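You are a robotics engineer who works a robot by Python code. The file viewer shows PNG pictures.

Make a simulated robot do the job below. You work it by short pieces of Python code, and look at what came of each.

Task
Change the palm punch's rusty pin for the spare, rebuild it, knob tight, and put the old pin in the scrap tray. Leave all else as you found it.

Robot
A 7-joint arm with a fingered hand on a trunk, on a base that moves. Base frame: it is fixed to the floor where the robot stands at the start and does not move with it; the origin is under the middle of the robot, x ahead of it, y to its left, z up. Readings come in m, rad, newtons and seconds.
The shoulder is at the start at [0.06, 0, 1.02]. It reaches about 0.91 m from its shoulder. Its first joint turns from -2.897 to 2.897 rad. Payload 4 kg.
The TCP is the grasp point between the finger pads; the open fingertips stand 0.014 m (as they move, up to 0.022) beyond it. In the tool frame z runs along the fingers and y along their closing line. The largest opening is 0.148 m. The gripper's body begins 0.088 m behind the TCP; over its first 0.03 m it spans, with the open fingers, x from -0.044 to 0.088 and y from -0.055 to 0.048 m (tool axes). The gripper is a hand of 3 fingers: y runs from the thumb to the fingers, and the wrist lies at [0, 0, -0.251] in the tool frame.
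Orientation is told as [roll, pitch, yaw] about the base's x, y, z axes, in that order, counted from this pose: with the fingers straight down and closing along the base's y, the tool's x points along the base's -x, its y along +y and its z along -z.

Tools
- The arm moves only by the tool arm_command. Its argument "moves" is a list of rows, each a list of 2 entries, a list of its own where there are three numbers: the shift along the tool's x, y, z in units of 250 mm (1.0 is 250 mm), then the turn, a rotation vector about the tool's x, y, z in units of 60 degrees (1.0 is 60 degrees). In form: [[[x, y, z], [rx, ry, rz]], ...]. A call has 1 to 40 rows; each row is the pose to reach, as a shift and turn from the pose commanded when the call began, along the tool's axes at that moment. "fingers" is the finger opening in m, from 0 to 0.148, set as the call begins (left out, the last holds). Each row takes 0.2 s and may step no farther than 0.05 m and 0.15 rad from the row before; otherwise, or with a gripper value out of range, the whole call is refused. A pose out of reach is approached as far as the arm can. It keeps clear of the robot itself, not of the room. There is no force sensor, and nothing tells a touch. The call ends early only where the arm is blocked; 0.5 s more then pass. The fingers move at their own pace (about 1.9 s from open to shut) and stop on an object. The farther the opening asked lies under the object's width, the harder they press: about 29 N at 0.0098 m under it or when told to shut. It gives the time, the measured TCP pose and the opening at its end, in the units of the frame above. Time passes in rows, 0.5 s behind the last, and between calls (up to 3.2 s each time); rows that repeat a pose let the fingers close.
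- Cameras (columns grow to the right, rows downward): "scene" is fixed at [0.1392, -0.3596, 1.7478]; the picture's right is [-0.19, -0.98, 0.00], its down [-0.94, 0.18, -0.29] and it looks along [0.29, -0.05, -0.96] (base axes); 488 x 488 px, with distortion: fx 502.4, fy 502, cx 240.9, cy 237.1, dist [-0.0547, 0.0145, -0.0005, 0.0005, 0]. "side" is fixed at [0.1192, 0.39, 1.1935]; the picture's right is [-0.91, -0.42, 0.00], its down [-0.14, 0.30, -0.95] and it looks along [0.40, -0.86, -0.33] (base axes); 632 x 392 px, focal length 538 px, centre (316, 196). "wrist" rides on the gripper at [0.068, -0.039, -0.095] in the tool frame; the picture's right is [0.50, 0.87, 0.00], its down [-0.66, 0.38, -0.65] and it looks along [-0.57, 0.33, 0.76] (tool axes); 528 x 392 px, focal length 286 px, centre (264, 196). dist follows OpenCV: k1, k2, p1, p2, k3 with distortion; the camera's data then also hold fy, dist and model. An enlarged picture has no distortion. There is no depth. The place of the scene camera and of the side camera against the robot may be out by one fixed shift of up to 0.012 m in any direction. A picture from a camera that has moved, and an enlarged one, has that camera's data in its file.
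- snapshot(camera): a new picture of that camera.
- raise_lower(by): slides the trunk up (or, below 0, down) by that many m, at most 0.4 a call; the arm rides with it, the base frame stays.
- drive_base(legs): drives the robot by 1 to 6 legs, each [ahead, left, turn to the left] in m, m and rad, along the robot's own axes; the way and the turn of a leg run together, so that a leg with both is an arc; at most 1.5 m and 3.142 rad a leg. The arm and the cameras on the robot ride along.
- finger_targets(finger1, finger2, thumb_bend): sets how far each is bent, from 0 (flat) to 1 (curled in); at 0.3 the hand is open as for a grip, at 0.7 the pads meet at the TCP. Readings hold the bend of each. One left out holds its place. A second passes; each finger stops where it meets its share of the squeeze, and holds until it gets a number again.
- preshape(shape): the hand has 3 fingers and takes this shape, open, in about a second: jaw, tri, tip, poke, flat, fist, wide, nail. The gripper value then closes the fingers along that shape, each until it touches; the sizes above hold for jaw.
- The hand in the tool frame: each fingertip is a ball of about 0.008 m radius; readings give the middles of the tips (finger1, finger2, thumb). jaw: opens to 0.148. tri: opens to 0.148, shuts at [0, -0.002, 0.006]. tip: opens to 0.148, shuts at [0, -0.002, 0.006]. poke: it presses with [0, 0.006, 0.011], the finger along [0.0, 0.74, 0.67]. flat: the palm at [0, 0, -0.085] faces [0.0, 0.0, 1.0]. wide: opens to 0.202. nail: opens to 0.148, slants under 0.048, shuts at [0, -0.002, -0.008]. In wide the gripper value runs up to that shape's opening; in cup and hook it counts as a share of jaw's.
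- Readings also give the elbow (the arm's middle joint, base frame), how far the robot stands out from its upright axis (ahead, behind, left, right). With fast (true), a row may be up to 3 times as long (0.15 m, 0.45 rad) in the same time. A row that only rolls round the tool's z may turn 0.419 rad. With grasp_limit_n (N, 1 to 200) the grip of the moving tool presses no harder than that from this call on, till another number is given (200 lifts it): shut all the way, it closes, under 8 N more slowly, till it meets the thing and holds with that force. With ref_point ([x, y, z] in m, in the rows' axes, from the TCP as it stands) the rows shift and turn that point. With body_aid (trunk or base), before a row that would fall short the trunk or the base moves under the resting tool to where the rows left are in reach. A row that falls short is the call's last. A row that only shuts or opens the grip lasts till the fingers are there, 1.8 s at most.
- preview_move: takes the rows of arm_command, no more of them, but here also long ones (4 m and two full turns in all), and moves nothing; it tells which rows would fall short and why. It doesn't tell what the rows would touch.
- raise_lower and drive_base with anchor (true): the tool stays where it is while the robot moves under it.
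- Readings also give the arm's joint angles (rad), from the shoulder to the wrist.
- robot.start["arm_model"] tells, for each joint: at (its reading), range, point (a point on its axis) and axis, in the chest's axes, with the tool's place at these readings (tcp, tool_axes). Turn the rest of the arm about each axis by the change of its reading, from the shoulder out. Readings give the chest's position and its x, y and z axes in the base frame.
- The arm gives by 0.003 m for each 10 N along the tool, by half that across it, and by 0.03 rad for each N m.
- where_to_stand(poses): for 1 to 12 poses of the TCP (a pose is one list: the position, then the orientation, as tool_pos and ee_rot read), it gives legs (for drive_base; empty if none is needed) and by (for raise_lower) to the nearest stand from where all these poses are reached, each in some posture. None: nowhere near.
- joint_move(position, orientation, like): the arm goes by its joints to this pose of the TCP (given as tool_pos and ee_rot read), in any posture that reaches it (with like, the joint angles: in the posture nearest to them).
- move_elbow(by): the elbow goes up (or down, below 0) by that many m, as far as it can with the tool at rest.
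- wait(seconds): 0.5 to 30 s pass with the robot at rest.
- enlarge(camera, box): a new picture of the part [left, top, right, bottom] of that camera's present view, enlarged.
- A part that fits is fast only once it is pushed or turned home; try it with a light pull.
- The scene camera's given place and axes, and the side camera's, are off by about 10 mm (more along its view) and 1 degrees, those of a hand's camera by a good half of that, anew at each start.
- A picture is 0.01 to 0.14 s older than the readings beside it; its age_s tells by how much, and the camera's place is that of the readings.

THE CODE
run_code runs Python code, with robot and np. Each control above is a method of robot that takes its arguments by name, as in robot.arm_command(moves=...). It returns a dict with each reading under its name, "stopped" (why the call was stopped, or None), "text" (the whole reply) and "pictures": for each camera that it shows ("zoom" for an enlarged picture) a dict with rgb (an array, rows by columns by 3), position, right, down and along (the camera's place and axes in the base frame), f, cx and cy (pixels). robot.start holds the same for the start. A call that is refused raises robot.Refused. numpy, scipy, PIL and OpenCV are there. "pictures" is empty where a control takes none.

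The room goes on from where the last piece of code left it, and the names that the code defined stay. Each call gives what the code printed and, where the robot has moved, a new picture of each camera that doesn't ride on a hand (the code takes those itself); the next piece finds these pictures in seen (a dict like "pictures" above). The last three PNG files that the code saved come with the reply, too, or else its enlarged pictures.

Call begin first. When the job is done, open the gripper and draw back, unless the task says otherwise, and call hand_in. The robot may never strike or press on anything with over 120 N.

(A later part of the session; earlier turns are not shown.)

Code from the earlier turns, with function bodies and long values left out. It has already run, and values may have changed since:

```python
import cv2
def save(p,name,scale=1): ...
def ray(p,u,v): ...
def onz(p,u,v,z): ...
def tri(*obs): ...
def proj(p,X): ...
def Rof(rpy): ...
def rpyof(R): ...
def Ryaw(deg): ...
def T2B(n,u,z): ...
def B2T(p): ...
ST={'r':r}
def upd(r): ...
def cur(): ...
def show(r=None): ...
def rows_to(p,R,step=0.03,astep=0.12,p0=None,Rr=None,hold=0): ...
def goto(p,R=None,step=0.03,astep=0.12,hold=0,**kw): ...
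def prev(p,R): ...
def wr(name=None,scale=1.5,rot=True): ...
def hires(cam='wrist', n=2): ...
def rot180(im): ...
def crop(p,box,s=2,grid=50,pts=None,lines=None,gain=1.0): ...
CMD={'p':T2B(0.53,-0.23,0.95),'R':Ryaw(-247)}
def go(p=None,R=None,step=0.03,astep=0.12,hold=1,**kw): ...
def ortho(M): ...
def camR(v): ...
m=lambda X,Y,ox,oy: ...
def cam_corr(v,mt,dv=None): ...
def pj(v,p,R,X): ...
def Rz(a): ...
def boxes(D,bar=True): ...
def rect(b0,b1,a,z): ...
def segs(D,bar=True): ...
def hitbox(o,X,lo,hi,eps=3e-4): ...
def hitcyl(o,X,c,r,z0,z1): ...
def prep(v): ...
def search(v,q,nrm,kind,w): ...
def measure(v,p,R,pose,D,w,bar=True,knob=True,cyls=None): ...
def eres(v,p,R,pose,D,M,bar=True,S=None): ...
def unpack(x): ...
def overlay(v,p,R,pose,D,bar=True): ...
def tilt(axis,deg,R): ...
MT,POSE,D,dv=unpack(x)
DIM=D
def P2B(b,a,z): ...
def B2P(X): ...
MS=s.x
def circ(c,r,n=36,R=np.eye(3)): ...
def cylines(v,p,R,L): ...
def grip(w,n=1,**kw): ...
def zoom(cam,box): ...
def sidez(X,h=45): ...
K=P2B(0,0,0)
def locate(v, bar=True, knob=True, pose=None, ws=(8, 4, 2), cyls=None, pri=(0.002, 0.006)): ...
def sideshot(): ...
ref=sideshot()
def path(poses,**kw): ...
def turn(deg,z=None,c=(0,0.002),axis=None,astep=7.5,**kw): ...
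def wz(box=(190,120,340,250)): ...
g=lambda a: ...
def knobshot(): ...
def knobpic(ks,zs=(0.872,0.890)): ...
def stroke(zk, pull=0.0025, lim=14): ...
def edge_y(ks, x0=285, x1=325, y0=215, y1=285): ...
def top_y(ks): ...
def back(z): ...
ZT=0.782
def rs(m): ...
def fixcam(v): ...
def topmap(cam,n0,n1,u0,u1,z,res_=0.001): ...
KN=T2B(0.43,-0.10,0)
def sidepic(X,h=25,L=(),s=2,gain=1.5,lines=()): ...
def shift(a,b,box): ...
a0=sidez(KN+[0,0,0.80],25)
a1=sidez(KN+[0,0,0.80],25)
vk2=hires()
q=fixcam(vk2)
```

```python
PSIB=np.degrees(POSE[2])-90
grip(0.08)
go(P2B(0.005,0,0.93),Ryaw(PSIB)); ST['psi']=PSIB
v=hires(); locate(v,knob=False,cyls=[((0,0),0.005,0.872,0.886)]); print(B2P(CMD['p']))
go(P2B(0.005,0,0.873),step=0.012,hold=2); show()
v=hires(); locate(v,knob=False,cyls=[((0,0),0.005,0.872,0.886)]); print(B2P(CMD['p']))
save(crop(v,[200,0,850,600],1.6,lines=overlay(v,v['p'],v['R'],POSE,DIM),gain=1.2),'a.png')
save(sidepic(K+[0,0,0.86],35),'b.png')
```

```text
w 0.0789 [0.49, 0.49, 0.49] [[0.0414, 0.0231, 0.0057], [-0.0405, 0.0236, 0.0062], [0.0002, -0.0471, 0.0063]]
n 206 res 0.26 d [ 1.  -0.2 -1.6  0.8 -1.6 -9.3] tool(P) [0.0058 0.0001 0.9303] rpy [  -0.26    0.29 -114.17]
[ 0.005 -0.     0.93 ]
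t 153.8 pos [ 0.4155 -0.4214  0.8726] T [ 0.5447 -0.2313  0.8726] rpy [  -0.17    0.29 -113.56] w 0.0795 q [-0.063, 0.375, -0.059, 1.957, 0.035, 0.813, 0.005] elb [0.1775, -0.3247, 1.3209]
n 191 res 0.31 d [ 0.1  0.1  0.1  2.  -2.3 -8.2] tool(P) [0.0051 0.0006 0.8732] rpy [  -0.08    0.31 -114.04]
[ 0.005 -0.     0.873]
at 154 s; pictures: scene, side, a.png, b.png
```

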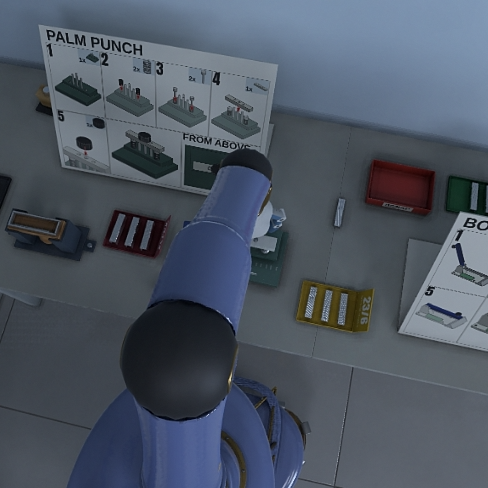

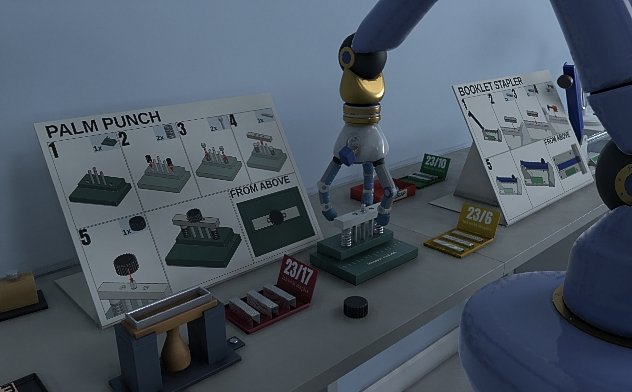

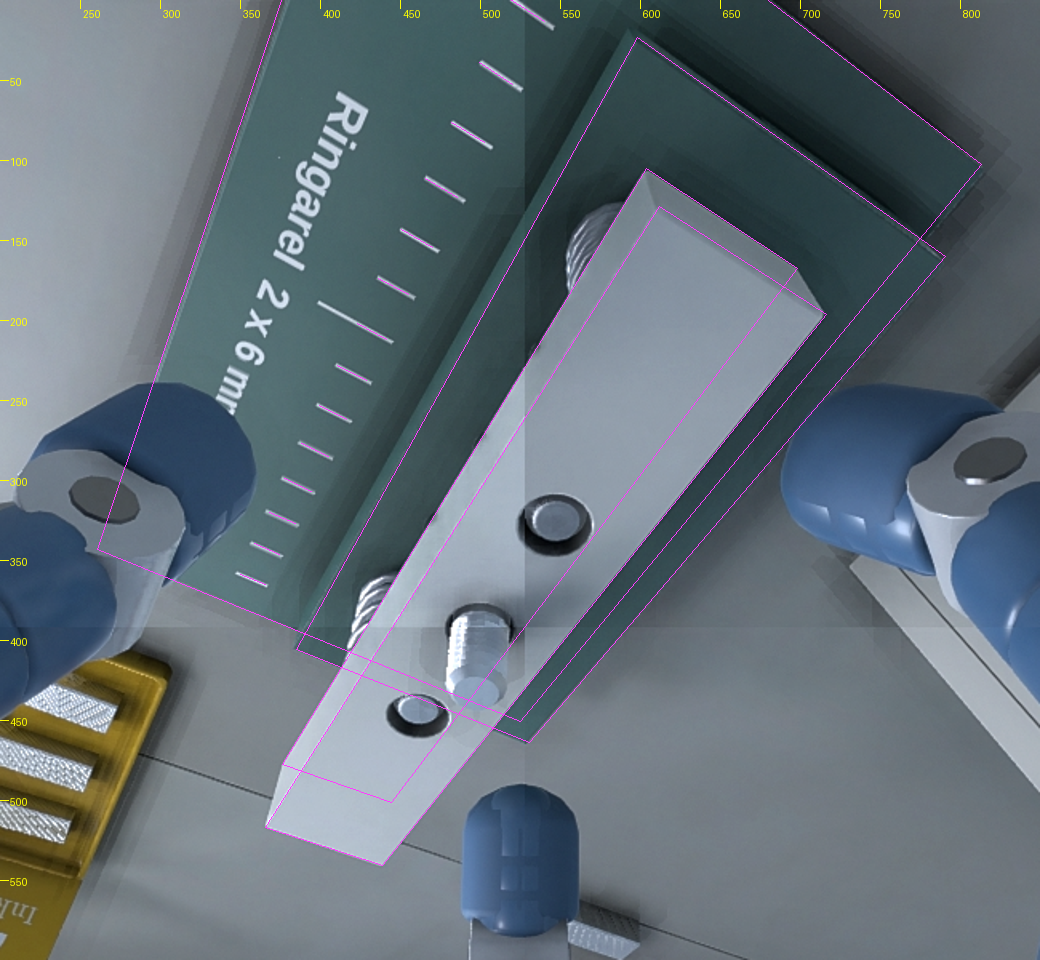

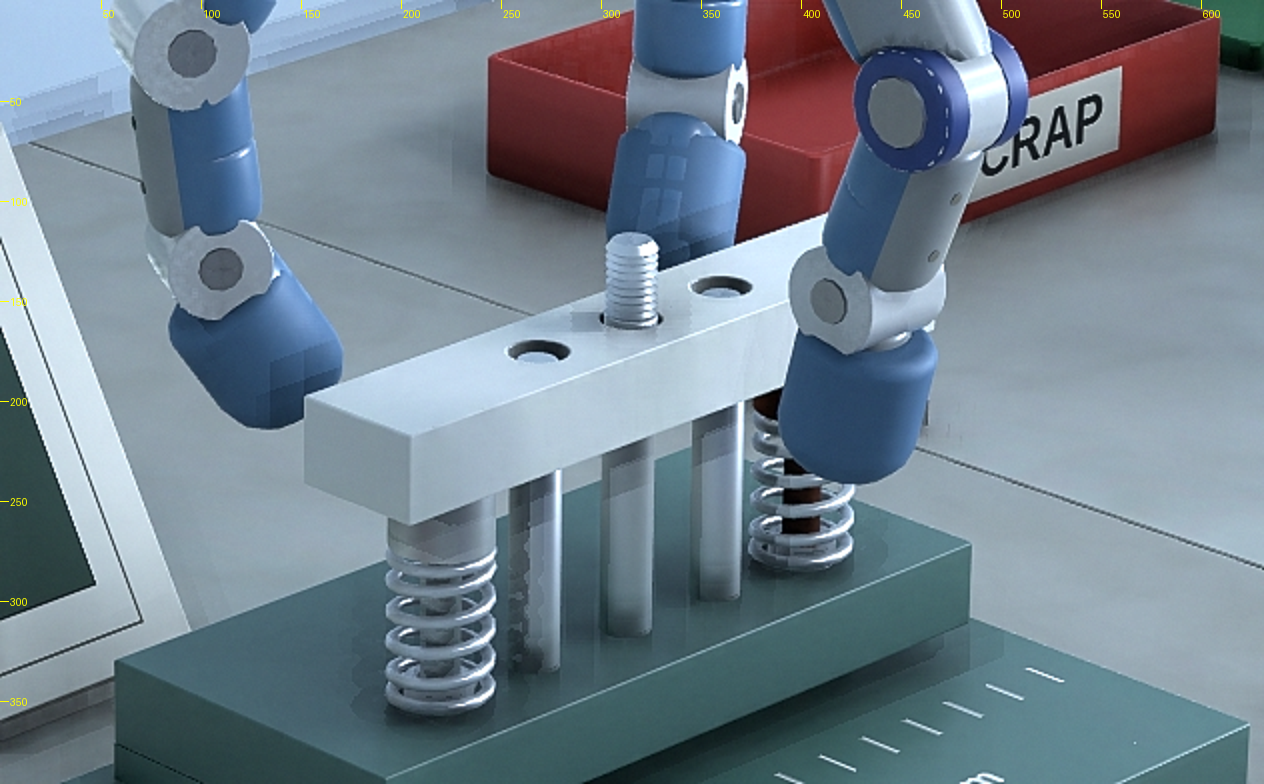

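```python
go(R=Ryaw(PSIB+0.3)); ST['psi']=PSIB+0.3
now=sideshot()
for bx in [(260,320,300,370),(470,225,505,275),(125,250,160,295)]: print(shift(ref,now,bx))
grip(0.045)
v0=wz((150,80,380,280))
grip(0.0,n=3,grasp_limit_n=12); show(); print(B2P(cur()[0]))
v=hires(); locate(v,knob=False,cyls=[((0,0),0.005,0.872,0.886)]); print(B2P(CMD['p']))
save(crop(v,[200,0,850,600],1.6,lines=overlay(v,v['p'],v['R'],POSE,DIM),gain=1.2),'a.png')
save(sidepic(K+[0,0,0.86],35),'b.png')
```

```text
[-0.15 -0.01  0.99]
[-0.25 -0.09  0.99]
[-0.16  0.04  0.99]
w 0.0442 [0.58, 0.58, 0.58] [[0.0249, 0.0148, 0.0061], [-0.0258, 0.0146, 0.0063], [0.0002, -0.0296, 0.006]]
w 0.0278 [0.68, 0.68, 0.62] [[0.0108, 0.0095, 0.0033], [-0.0104, 0.0105, 0.0024], [0.0004, -0.0231, 0.0059]]
t 157.5 pos [ 0.4171 -0.4232  0.8719] T [ 0.5469 -0.2323  0.8719] rpy [  -0.17    0.29 -113.56] w 0.0278 q [-0.063, 0.377, -0.058, 1.957, 0.035, 0.812, 0.005] elb [0.1775, -0.3247, 1.3209]
[0.0064 0.001  0.8719]
n 154 res 0.43 d [ 0.7 -2.5 -0.2  8.4  3.6 -7. ] tool(P) [0.0059 0.0001 0.8723] rpy [  -0.58    0.49 -113.99]
[ 0.005 -0.     0.873]
at 157 s; pictures: scene, side, a.png, b.png
```

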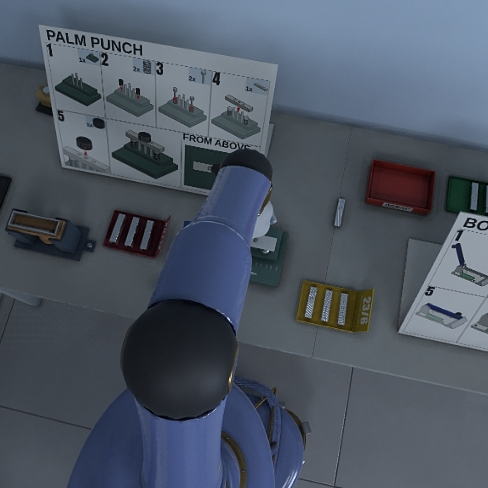

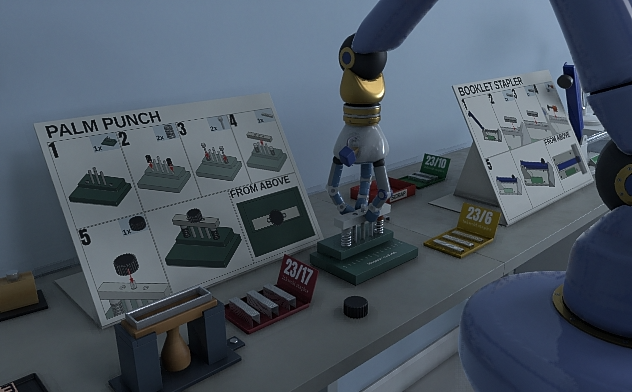

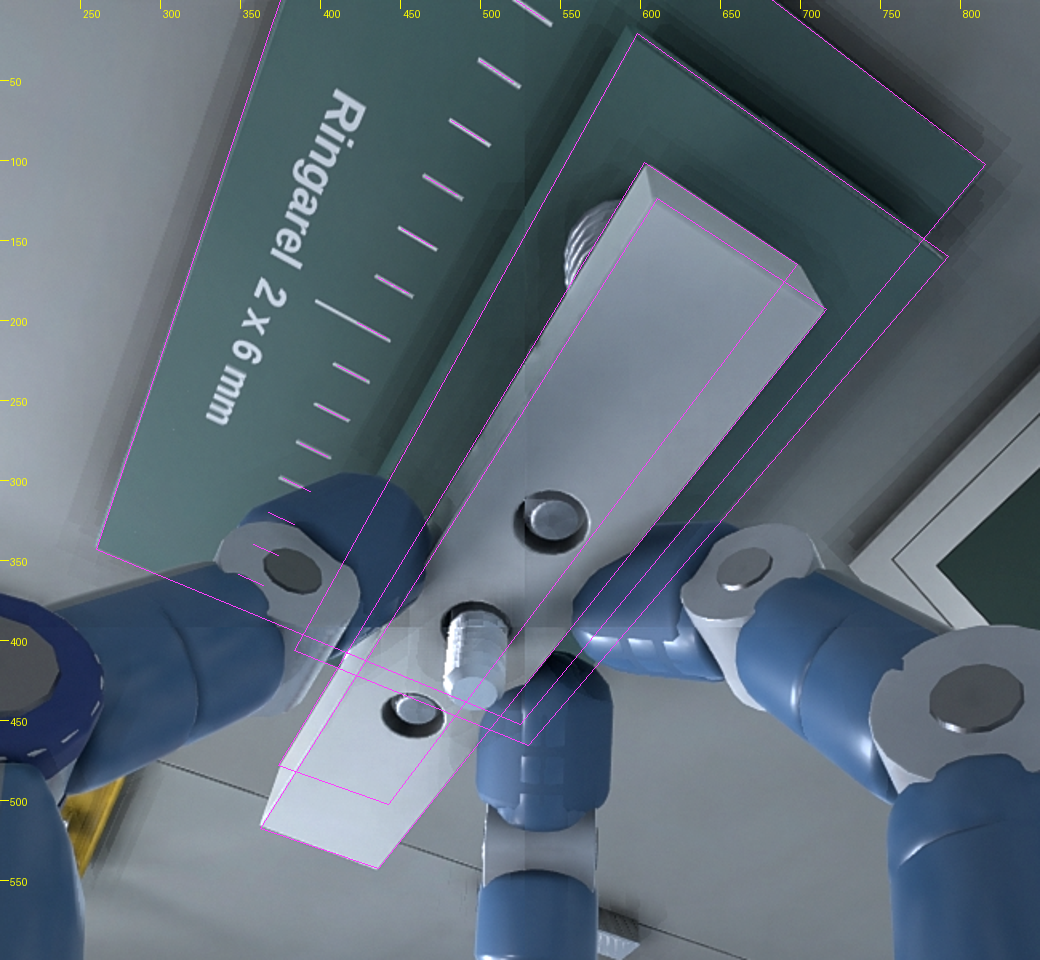

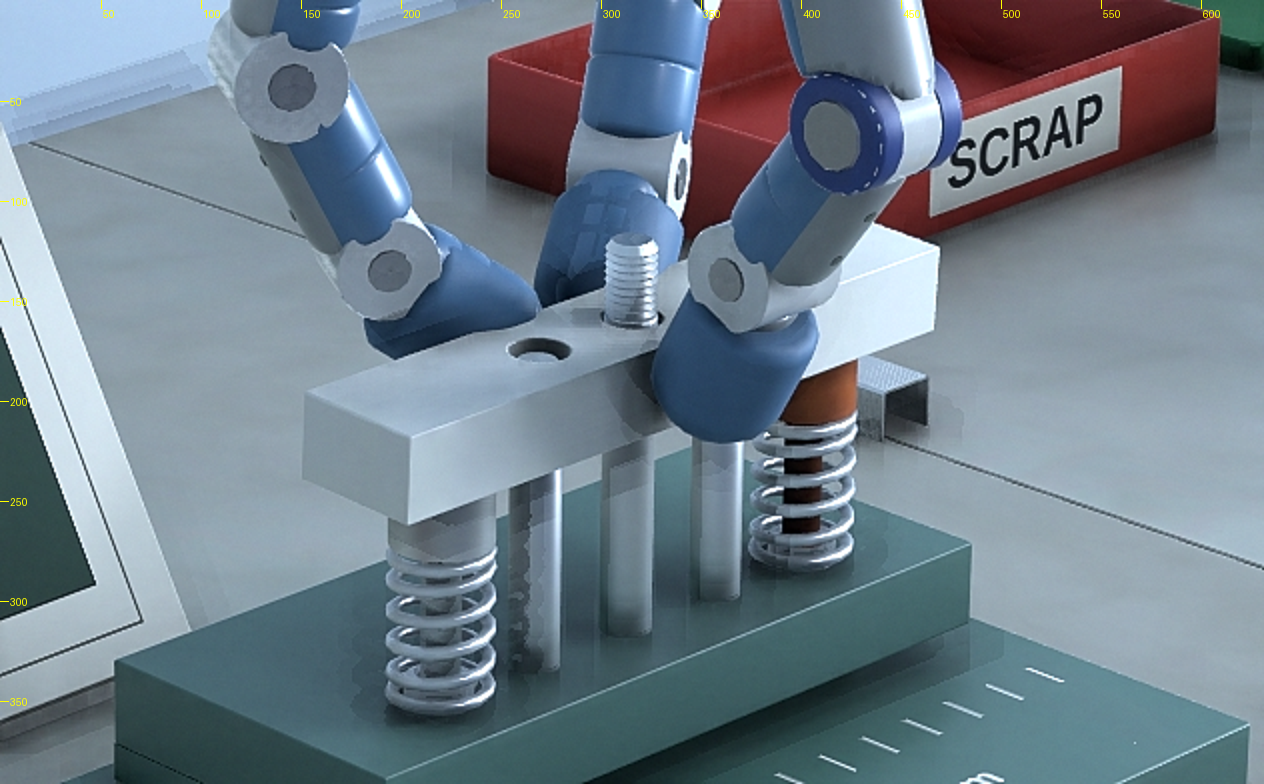

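```python
grip(0.06)
go(P2B(0.0065,0,0.8712),Ryaw(PSIB),hold=2); ST['psi']=PSIB
grip(0.036,grasp_limit_n=20)
grip(0.027,n=2); show(); print(B2P(cur()[0]))
v=hires(); locate(v,knob=False,cyls=[((0,0),0.005,0.872,0.886)]); print(B2P(CMD['p']))
save(crop(v,[200,0,850,600],1.6,lines=overlay(v,v['p'],v['R'],POSE,DIM),gain=1.2),'a.png')
save(sidepic(K+[0,0,0.86],35),'b.png')
```

```text
w 0.059 [0.54, 0.54, 0.54] [[0.0319, 0.0191, 0.0061], [-0.0318, 0.0195, 0.0062], [0.0002, -0.0386, 0.0063]]
w 0.0348 [0.63, 0.63, 0.6] [[0.0179, 0.012, 0.0047], [-0.0182, 0.0126, 0.0054], [0.0, -0.0261, 0.0062]]
w 0.028 [0.67, 0.67, 0.62] [[0.0134, 0.0098, 0.0036], [-0.0129, 0.0103, 0.0032], [-0.0001, -0.0237, 0.0056]]
t 162.3 pos [ 0.418  -0.4233  0.8706] T [ 0.5478 -0.2321  0.8706] rpy [  -0.17    0.29 -113.56] w 0.028 q [-0.061, 0.384, -0.059, 1.951, 0.035, 0.81, 0.003] elb [0.1783, -0.3241, 1.3193]
[0.0073 0.0012 0.8706]
n 137 res 0.47 d [ 0.7 -1.5 -1.5  0.5  1.3 -3.6] tool(P) [ 0.0068 -0.0003  0.8702] rpy [  -0.27    0.18 -113.81]
[ 0.0065 -0.      0.8712]
at 162 s; pictures: scene, side, a.png, b.png
```

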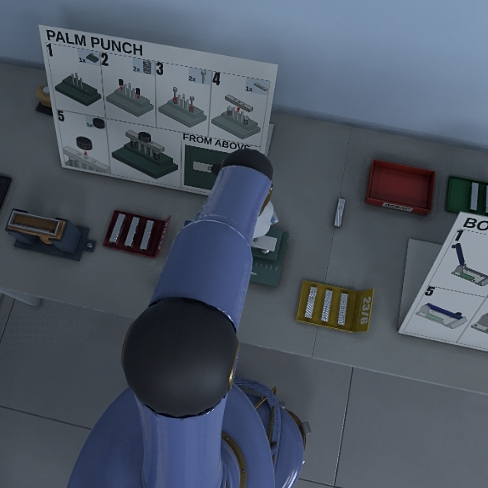

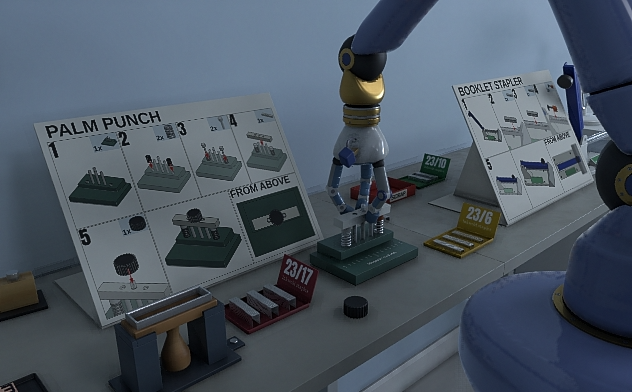

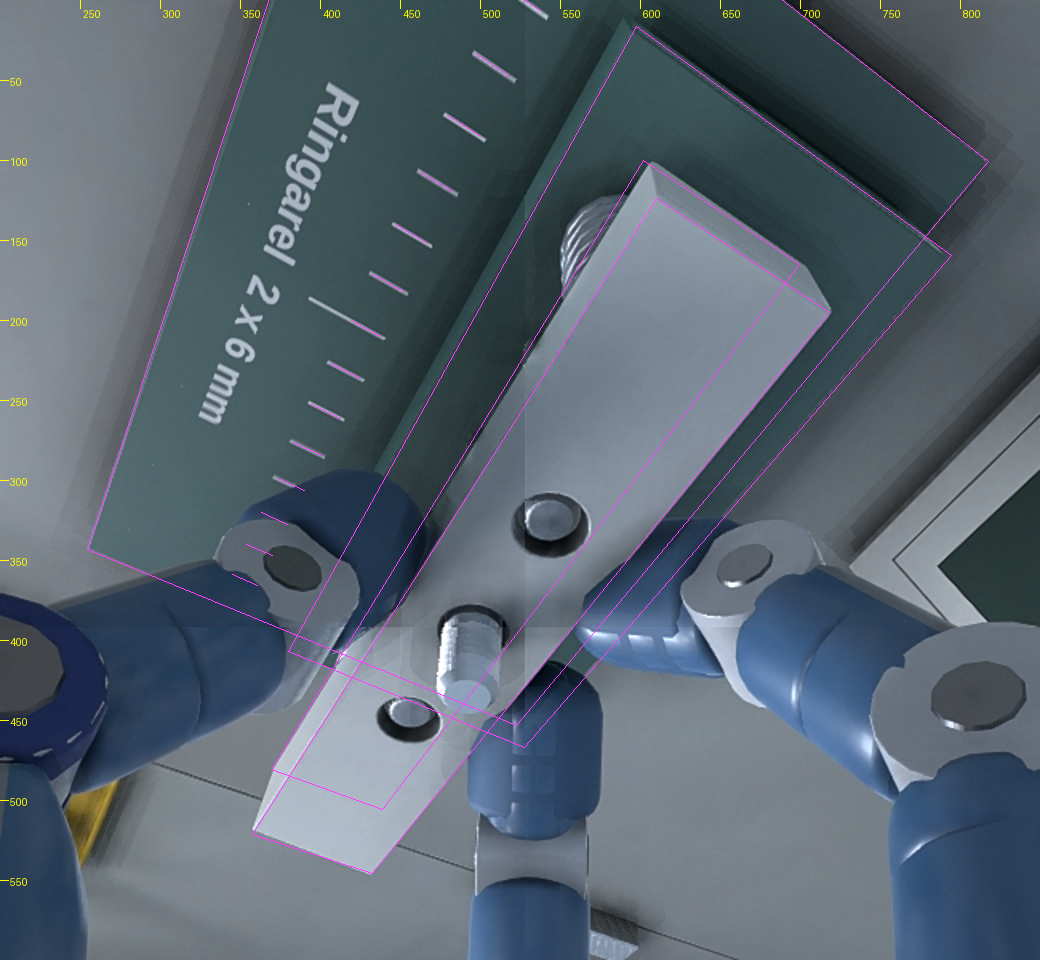

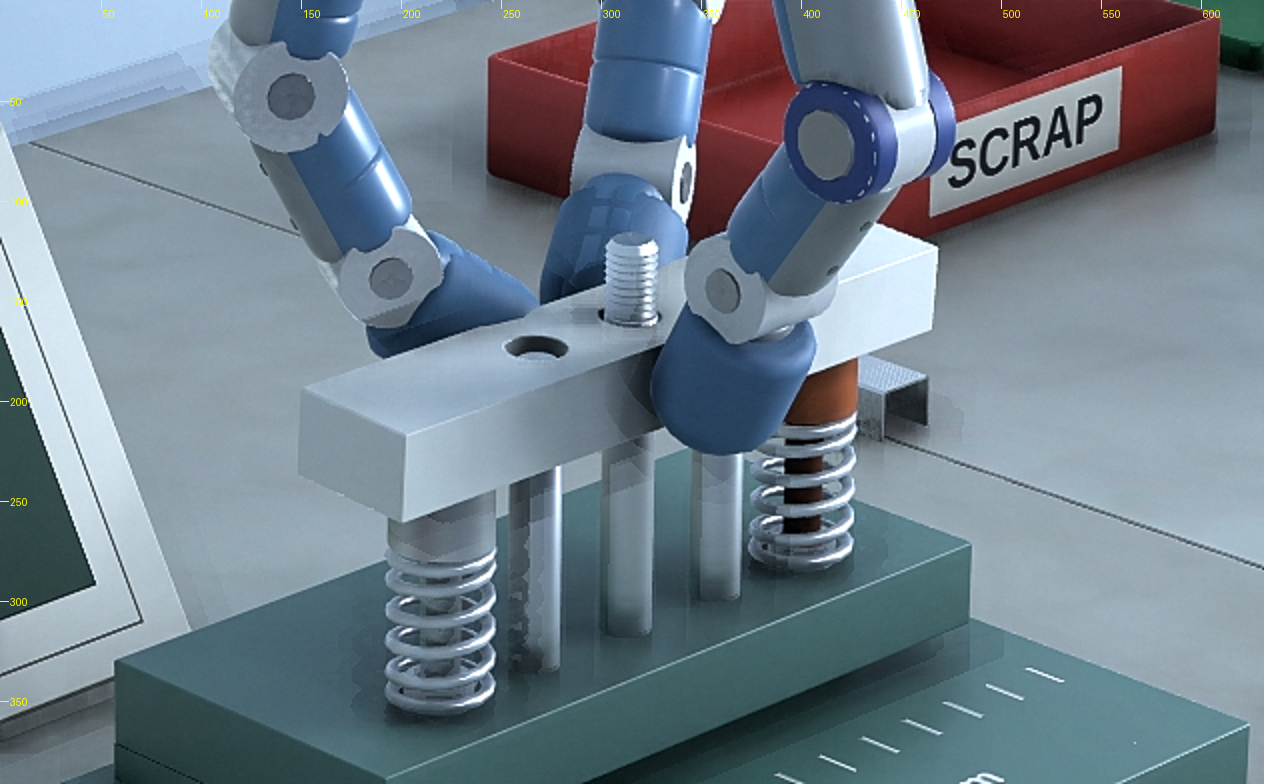

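```python
ims=[]
for z in (0.875,0.880,0.888):
    go(P2B(0.0056,0,z),step=0.002,hold=1); print(z,B2P(cur()[0]),ST['r']['width'],ST['r']['fingertips'])
    ims.append(crop(sidez(K+[0,0,0.86],35),[100,0,560,392],1.4,gain=1.5))
    if cur()[0][2]<z-0.0035: break
ims.append(crop(wz((150,50,380,280)),[0,0,528,392],1.4,gain=1.2)[:548,:644])
save(np.vstack([np.hstack(ims[:2]),np.hstack(ims[2:])]) if len(ims)==4 else np.hstack(ims),'a.png')
```

```text
0.875 [0.0053 0.     0.8742] 0.0294 [[0.0163, 0.0097, 0.0045], [-0.0158, 0.0091, 0.004], [-0.0001, -0.0237, 0.0056]]
0.88 [0.0061 0.0002 0.8802] 0.0294 [[0.0165, 0.01, 0.0046], [-0.0152, 0.0101, 0.005], [-0.0001, -0.0237, 0.0056]]
0.888 [ 0.0068 -0.      0.8874] 0.0295 [[0.016, 0.0089, 0.0033], [-0.0168, 0.0099, 0.0034], [-0.0001, -0.0237, 0.0056]]
at 166 s; pictures: scene, side, a.png
```

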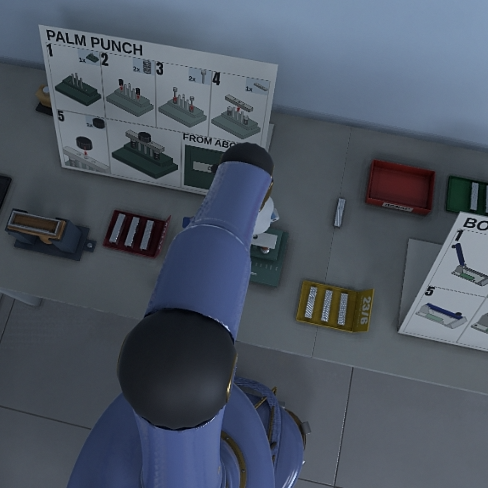

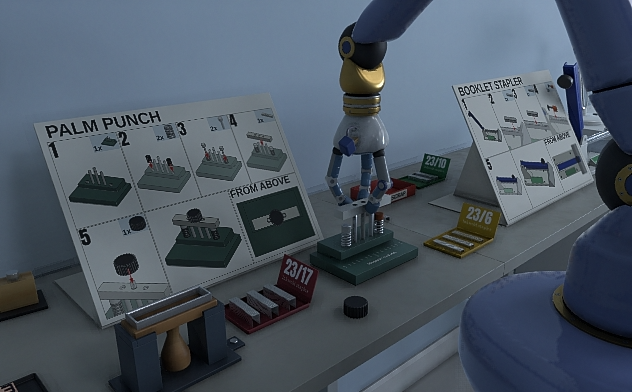

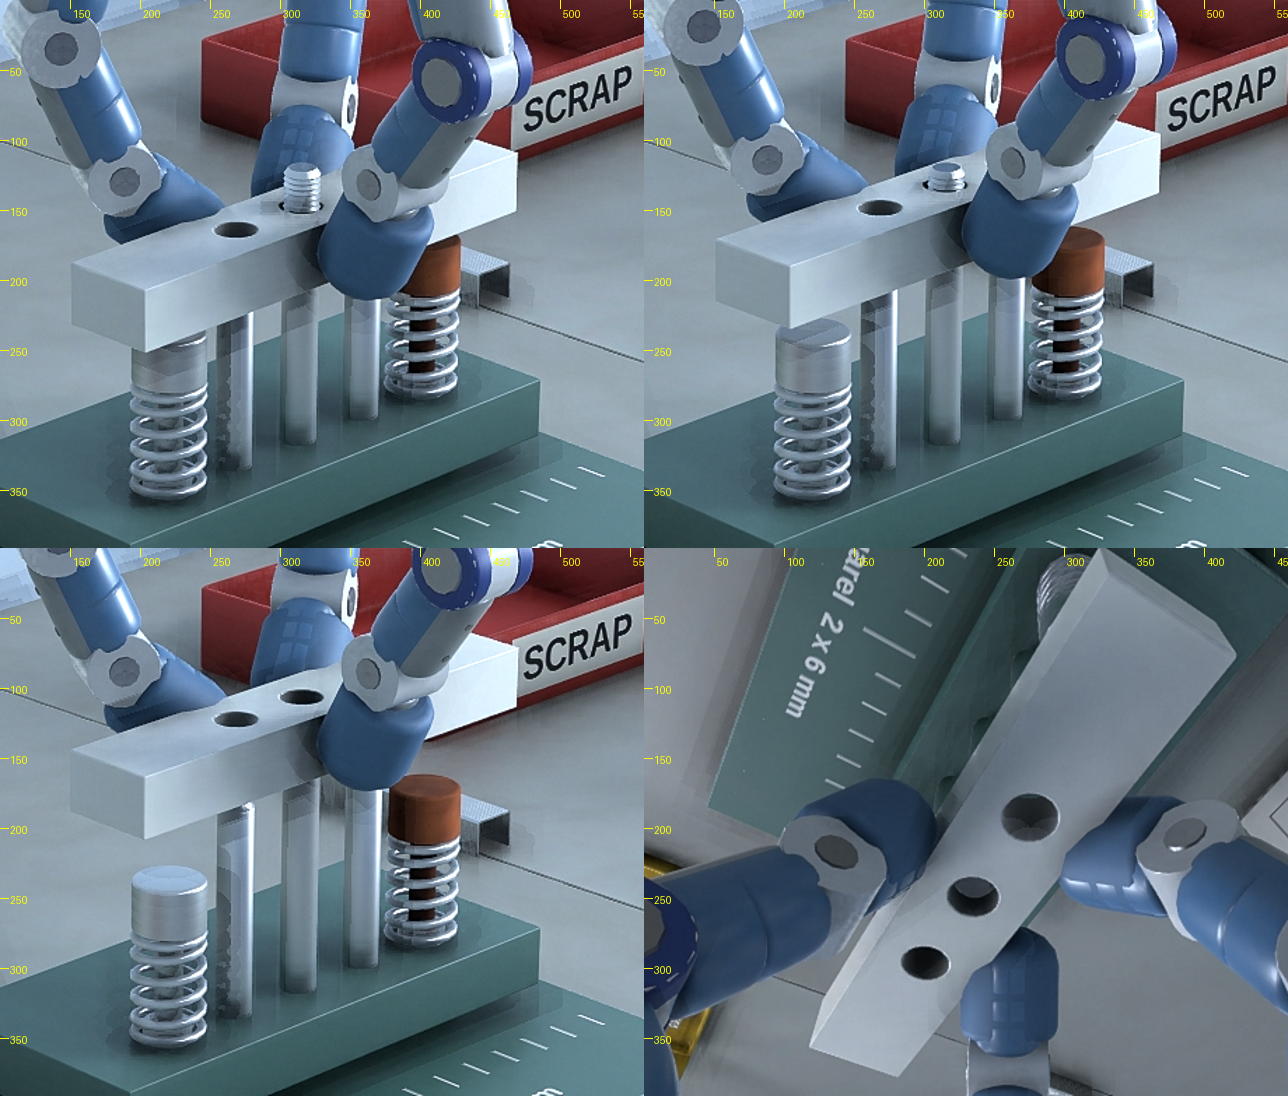

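```python
go(P2B(0.0056,0,0.904),step=0.003,hold=1)
barref=hires(); locate(barref,bar=False,knob=False)
go(P2B(0.0056,0,0.925),step=0.008)
BARP=T2B(0.428,-0.235,0)
go(BARP+[0,0,0.925],step=0.02)
go(BARP+[0,0,0.803],step=0.015,hold=2); show()
a0=sidez(BARP+[0,0,0.80],35)
v=hires()
save(crop(a0,[0,0,632,392],2,gain=1.5),'a.png')
save(np.hstack([crop(barref,[300,50,750,600],1.3),crop(v,[300,50,750,600],1.3)]),'b.png')
```

```text
n 93 res 0.55 d [  2.2  -2.9   0.2  11.2   5.4 -16. ] tool(P) [ 0.0081 -0.0004  0.9036] rpy [  -0.64    0.62 -114.48]
t 172.5 pos [ 0.3074 -0.3801  0.8026] T [ 0.4291 -0.2343  0.8026] rpy [  -0.17    0.29 -113.56] w 0.0292 q [-0.056, 0.293, -0.049, 2.419, 0.044, 0.433, -0.009] elb [0.1512, -0.3186, 1.3316]
at 173 s; pictures: scene, side, a.png, b.png
```

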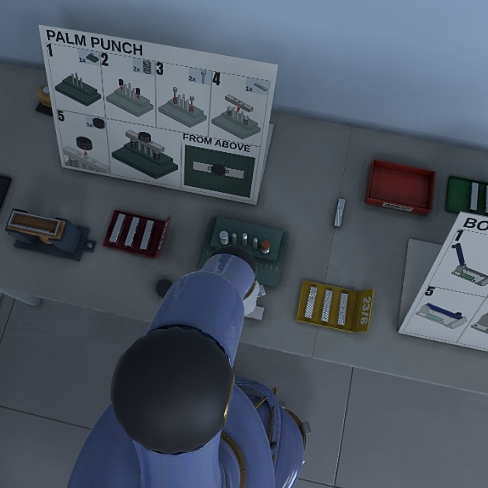

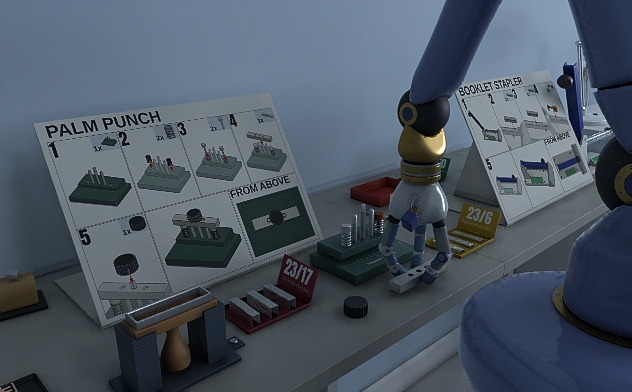

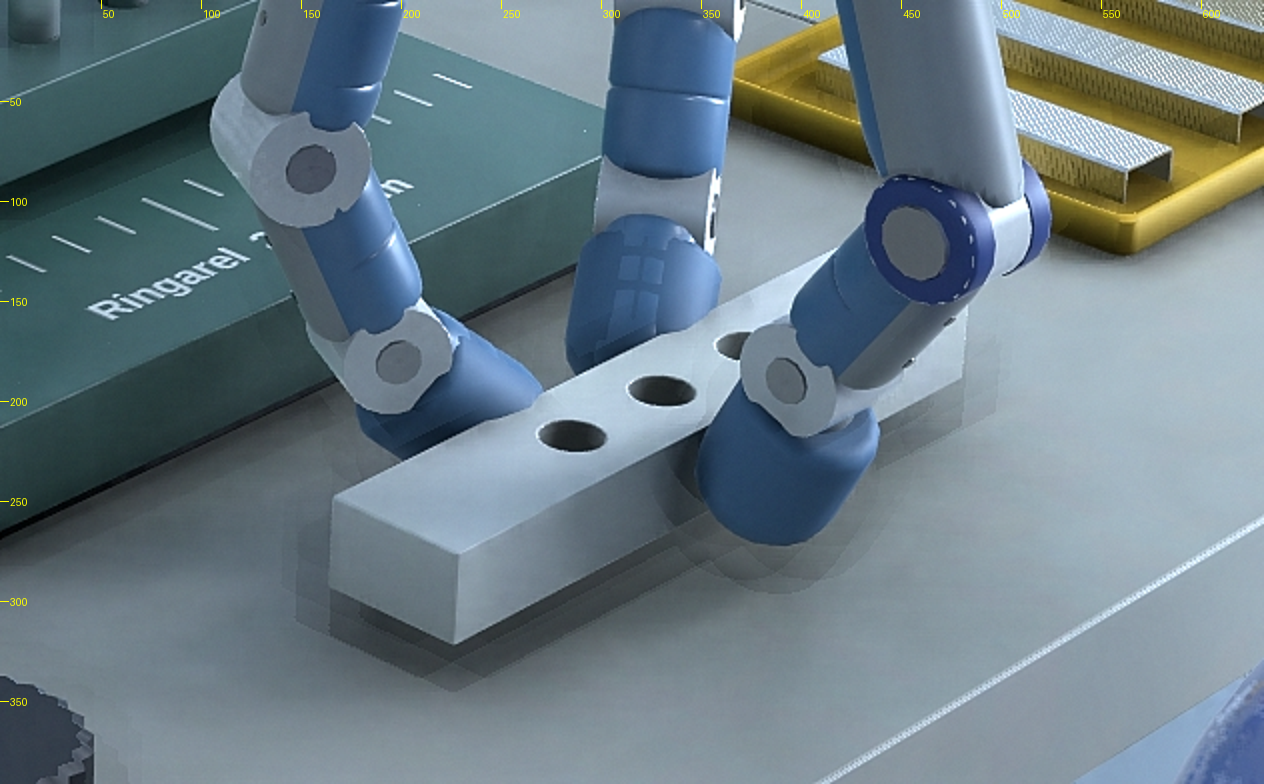

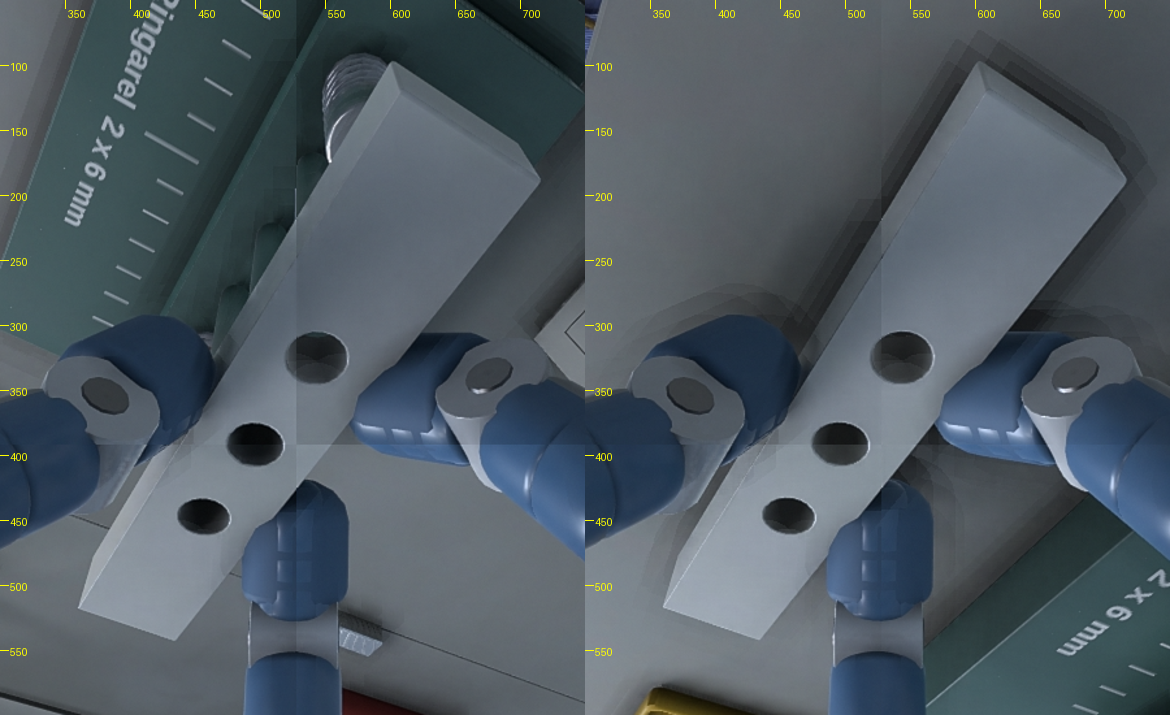

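```python
for z in (0.798,0.7965,0.7953,0.7943):
    go(BARP+[0,0,z],step=0.003,hold=2); a1=sidez(BARP+[0,0,0.80],35); print(z,cur()[0][2],shift(a0,a1,(160,240,260,290)),shift(a0,a1,(370,160,440,260)))
save(crop(a1,[0,0,632,392],2,gain=1.5),'a.png')
```

```text
0.798 0.7959 [ 2.03 16.21  0.99] [ 2.01 16.13  0.99]
0.7965 0.7956 [ 0.48 21.28  0.98] [ 0.23 21.1   0.97]
0.7953 0.7958 [ 0.09 24.41  0.98] [-0.12 24.28  0.97]
0.7943 0.7956 [-0.04 25.05  0.98] [ 0.03 24.67  0.97]
at 176 s; pictures: scene, side, a.png
```

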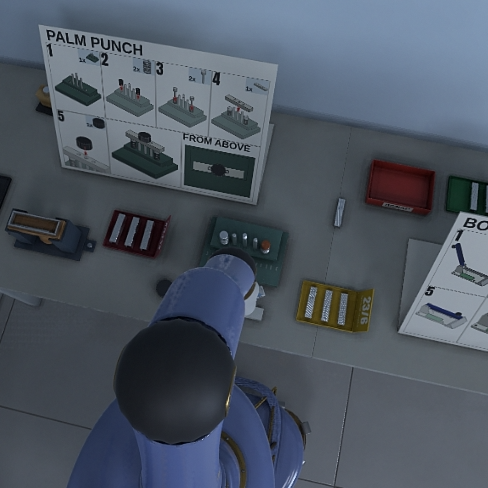

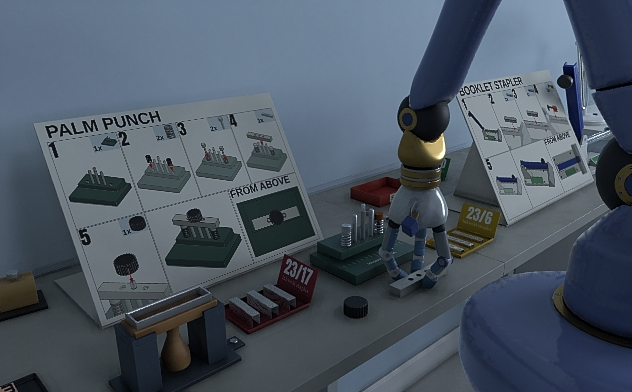

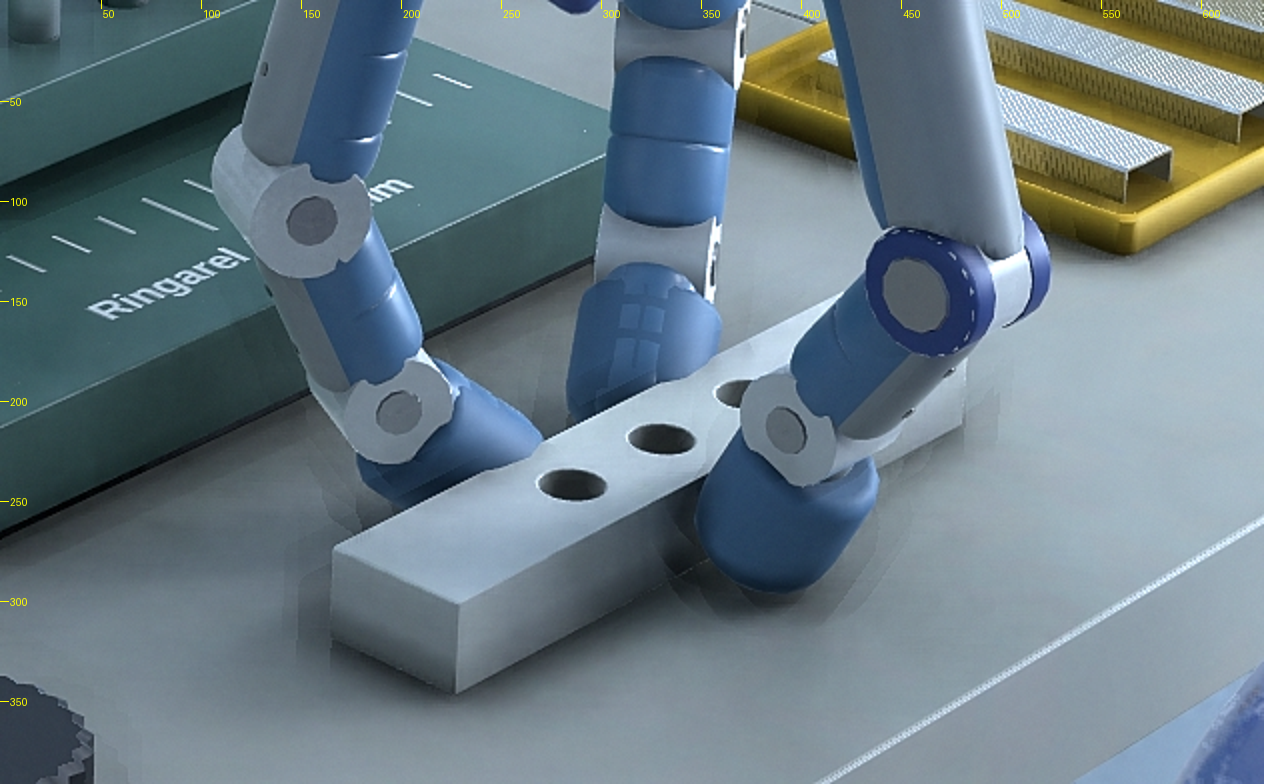

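```python
go(BARP+[0,0,0.7958],hold=1)
grip(0.06); barrest=hires()
go(BARP+[0,0,0.83],step=0.01); barrest2=hires()
go(BARP+[0,0,0.93],step=0.03)
go(P2B(-0.02,-0.01,0.925),Ryaw(-54),hold=2); ST['psi']=-54
NB=dict(bar=False,knob=False,cyls=[((0,0),0.005,0.872,0.886)])
v1=hires(); locate(v1,**NB); print(B2P(CMD['p']))
PSIP=np.degrees(POSE[2])
go(P2B(0,-0.04,0.905),Ryaw(PSIP),hold=2); ST['psi']=PSIP
v2=hires(); locate(v2,**NB); print(B2P(CMD['p']))
LP=[(P2B(0,a,0.858),0.008) for a in (-0.04,0.04)]+[(P2B(0,a,0.8705),0.003) for a in (-0.02,0.02)]+[(P2B(0,0,0.885),0.003)]
save(crop(v1,[280,50,780,450],2.4,lines=overlay(v1,v1['p'],v1['R'],POSE,DIM,False)+cylines(v1,v1['p'],v1['R'],LP),gain=1.2),'a.png')
save(crop(v2,[330,50,830,500],2.4,lines=overlay(v2,v2['p'],v2['R'],POSE,DIM,False)+cylines(v2,v2['p'],v2['R'],LP),gain=1.2),'b.png')
save(sidepic(K+[0,0,0.85],25,L=LP),'c.png')
```

```text
w 0.0591 [0.54, 0.54, 0.54] [[0.0315, 0.0177, 0.0054], [-0.0323, 0.0192, 0.006], [0.0, -0.0382, 0.0059]]
n 117 res 0.26 d [-2.4  1.4 -0.2 -8.5 -5.3 -2.5] tool(P) [-0.0202 -0.0093  0.9251] rpy [  0.1   -0.38 -54.18]
[-0.02  -0.01   0.925]
n 105 res 0.2 d [ 0.4  0.  -1.9  1.6 -1.9  1. ] tool(P) [ 0.0018 -0.0397  0.9035] rpy [  0.06   0.04 -23.74]
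[ 0.    -0.04   0.905]
at 184 s; pictures: scene, side, a.png, b.png, c.png
```

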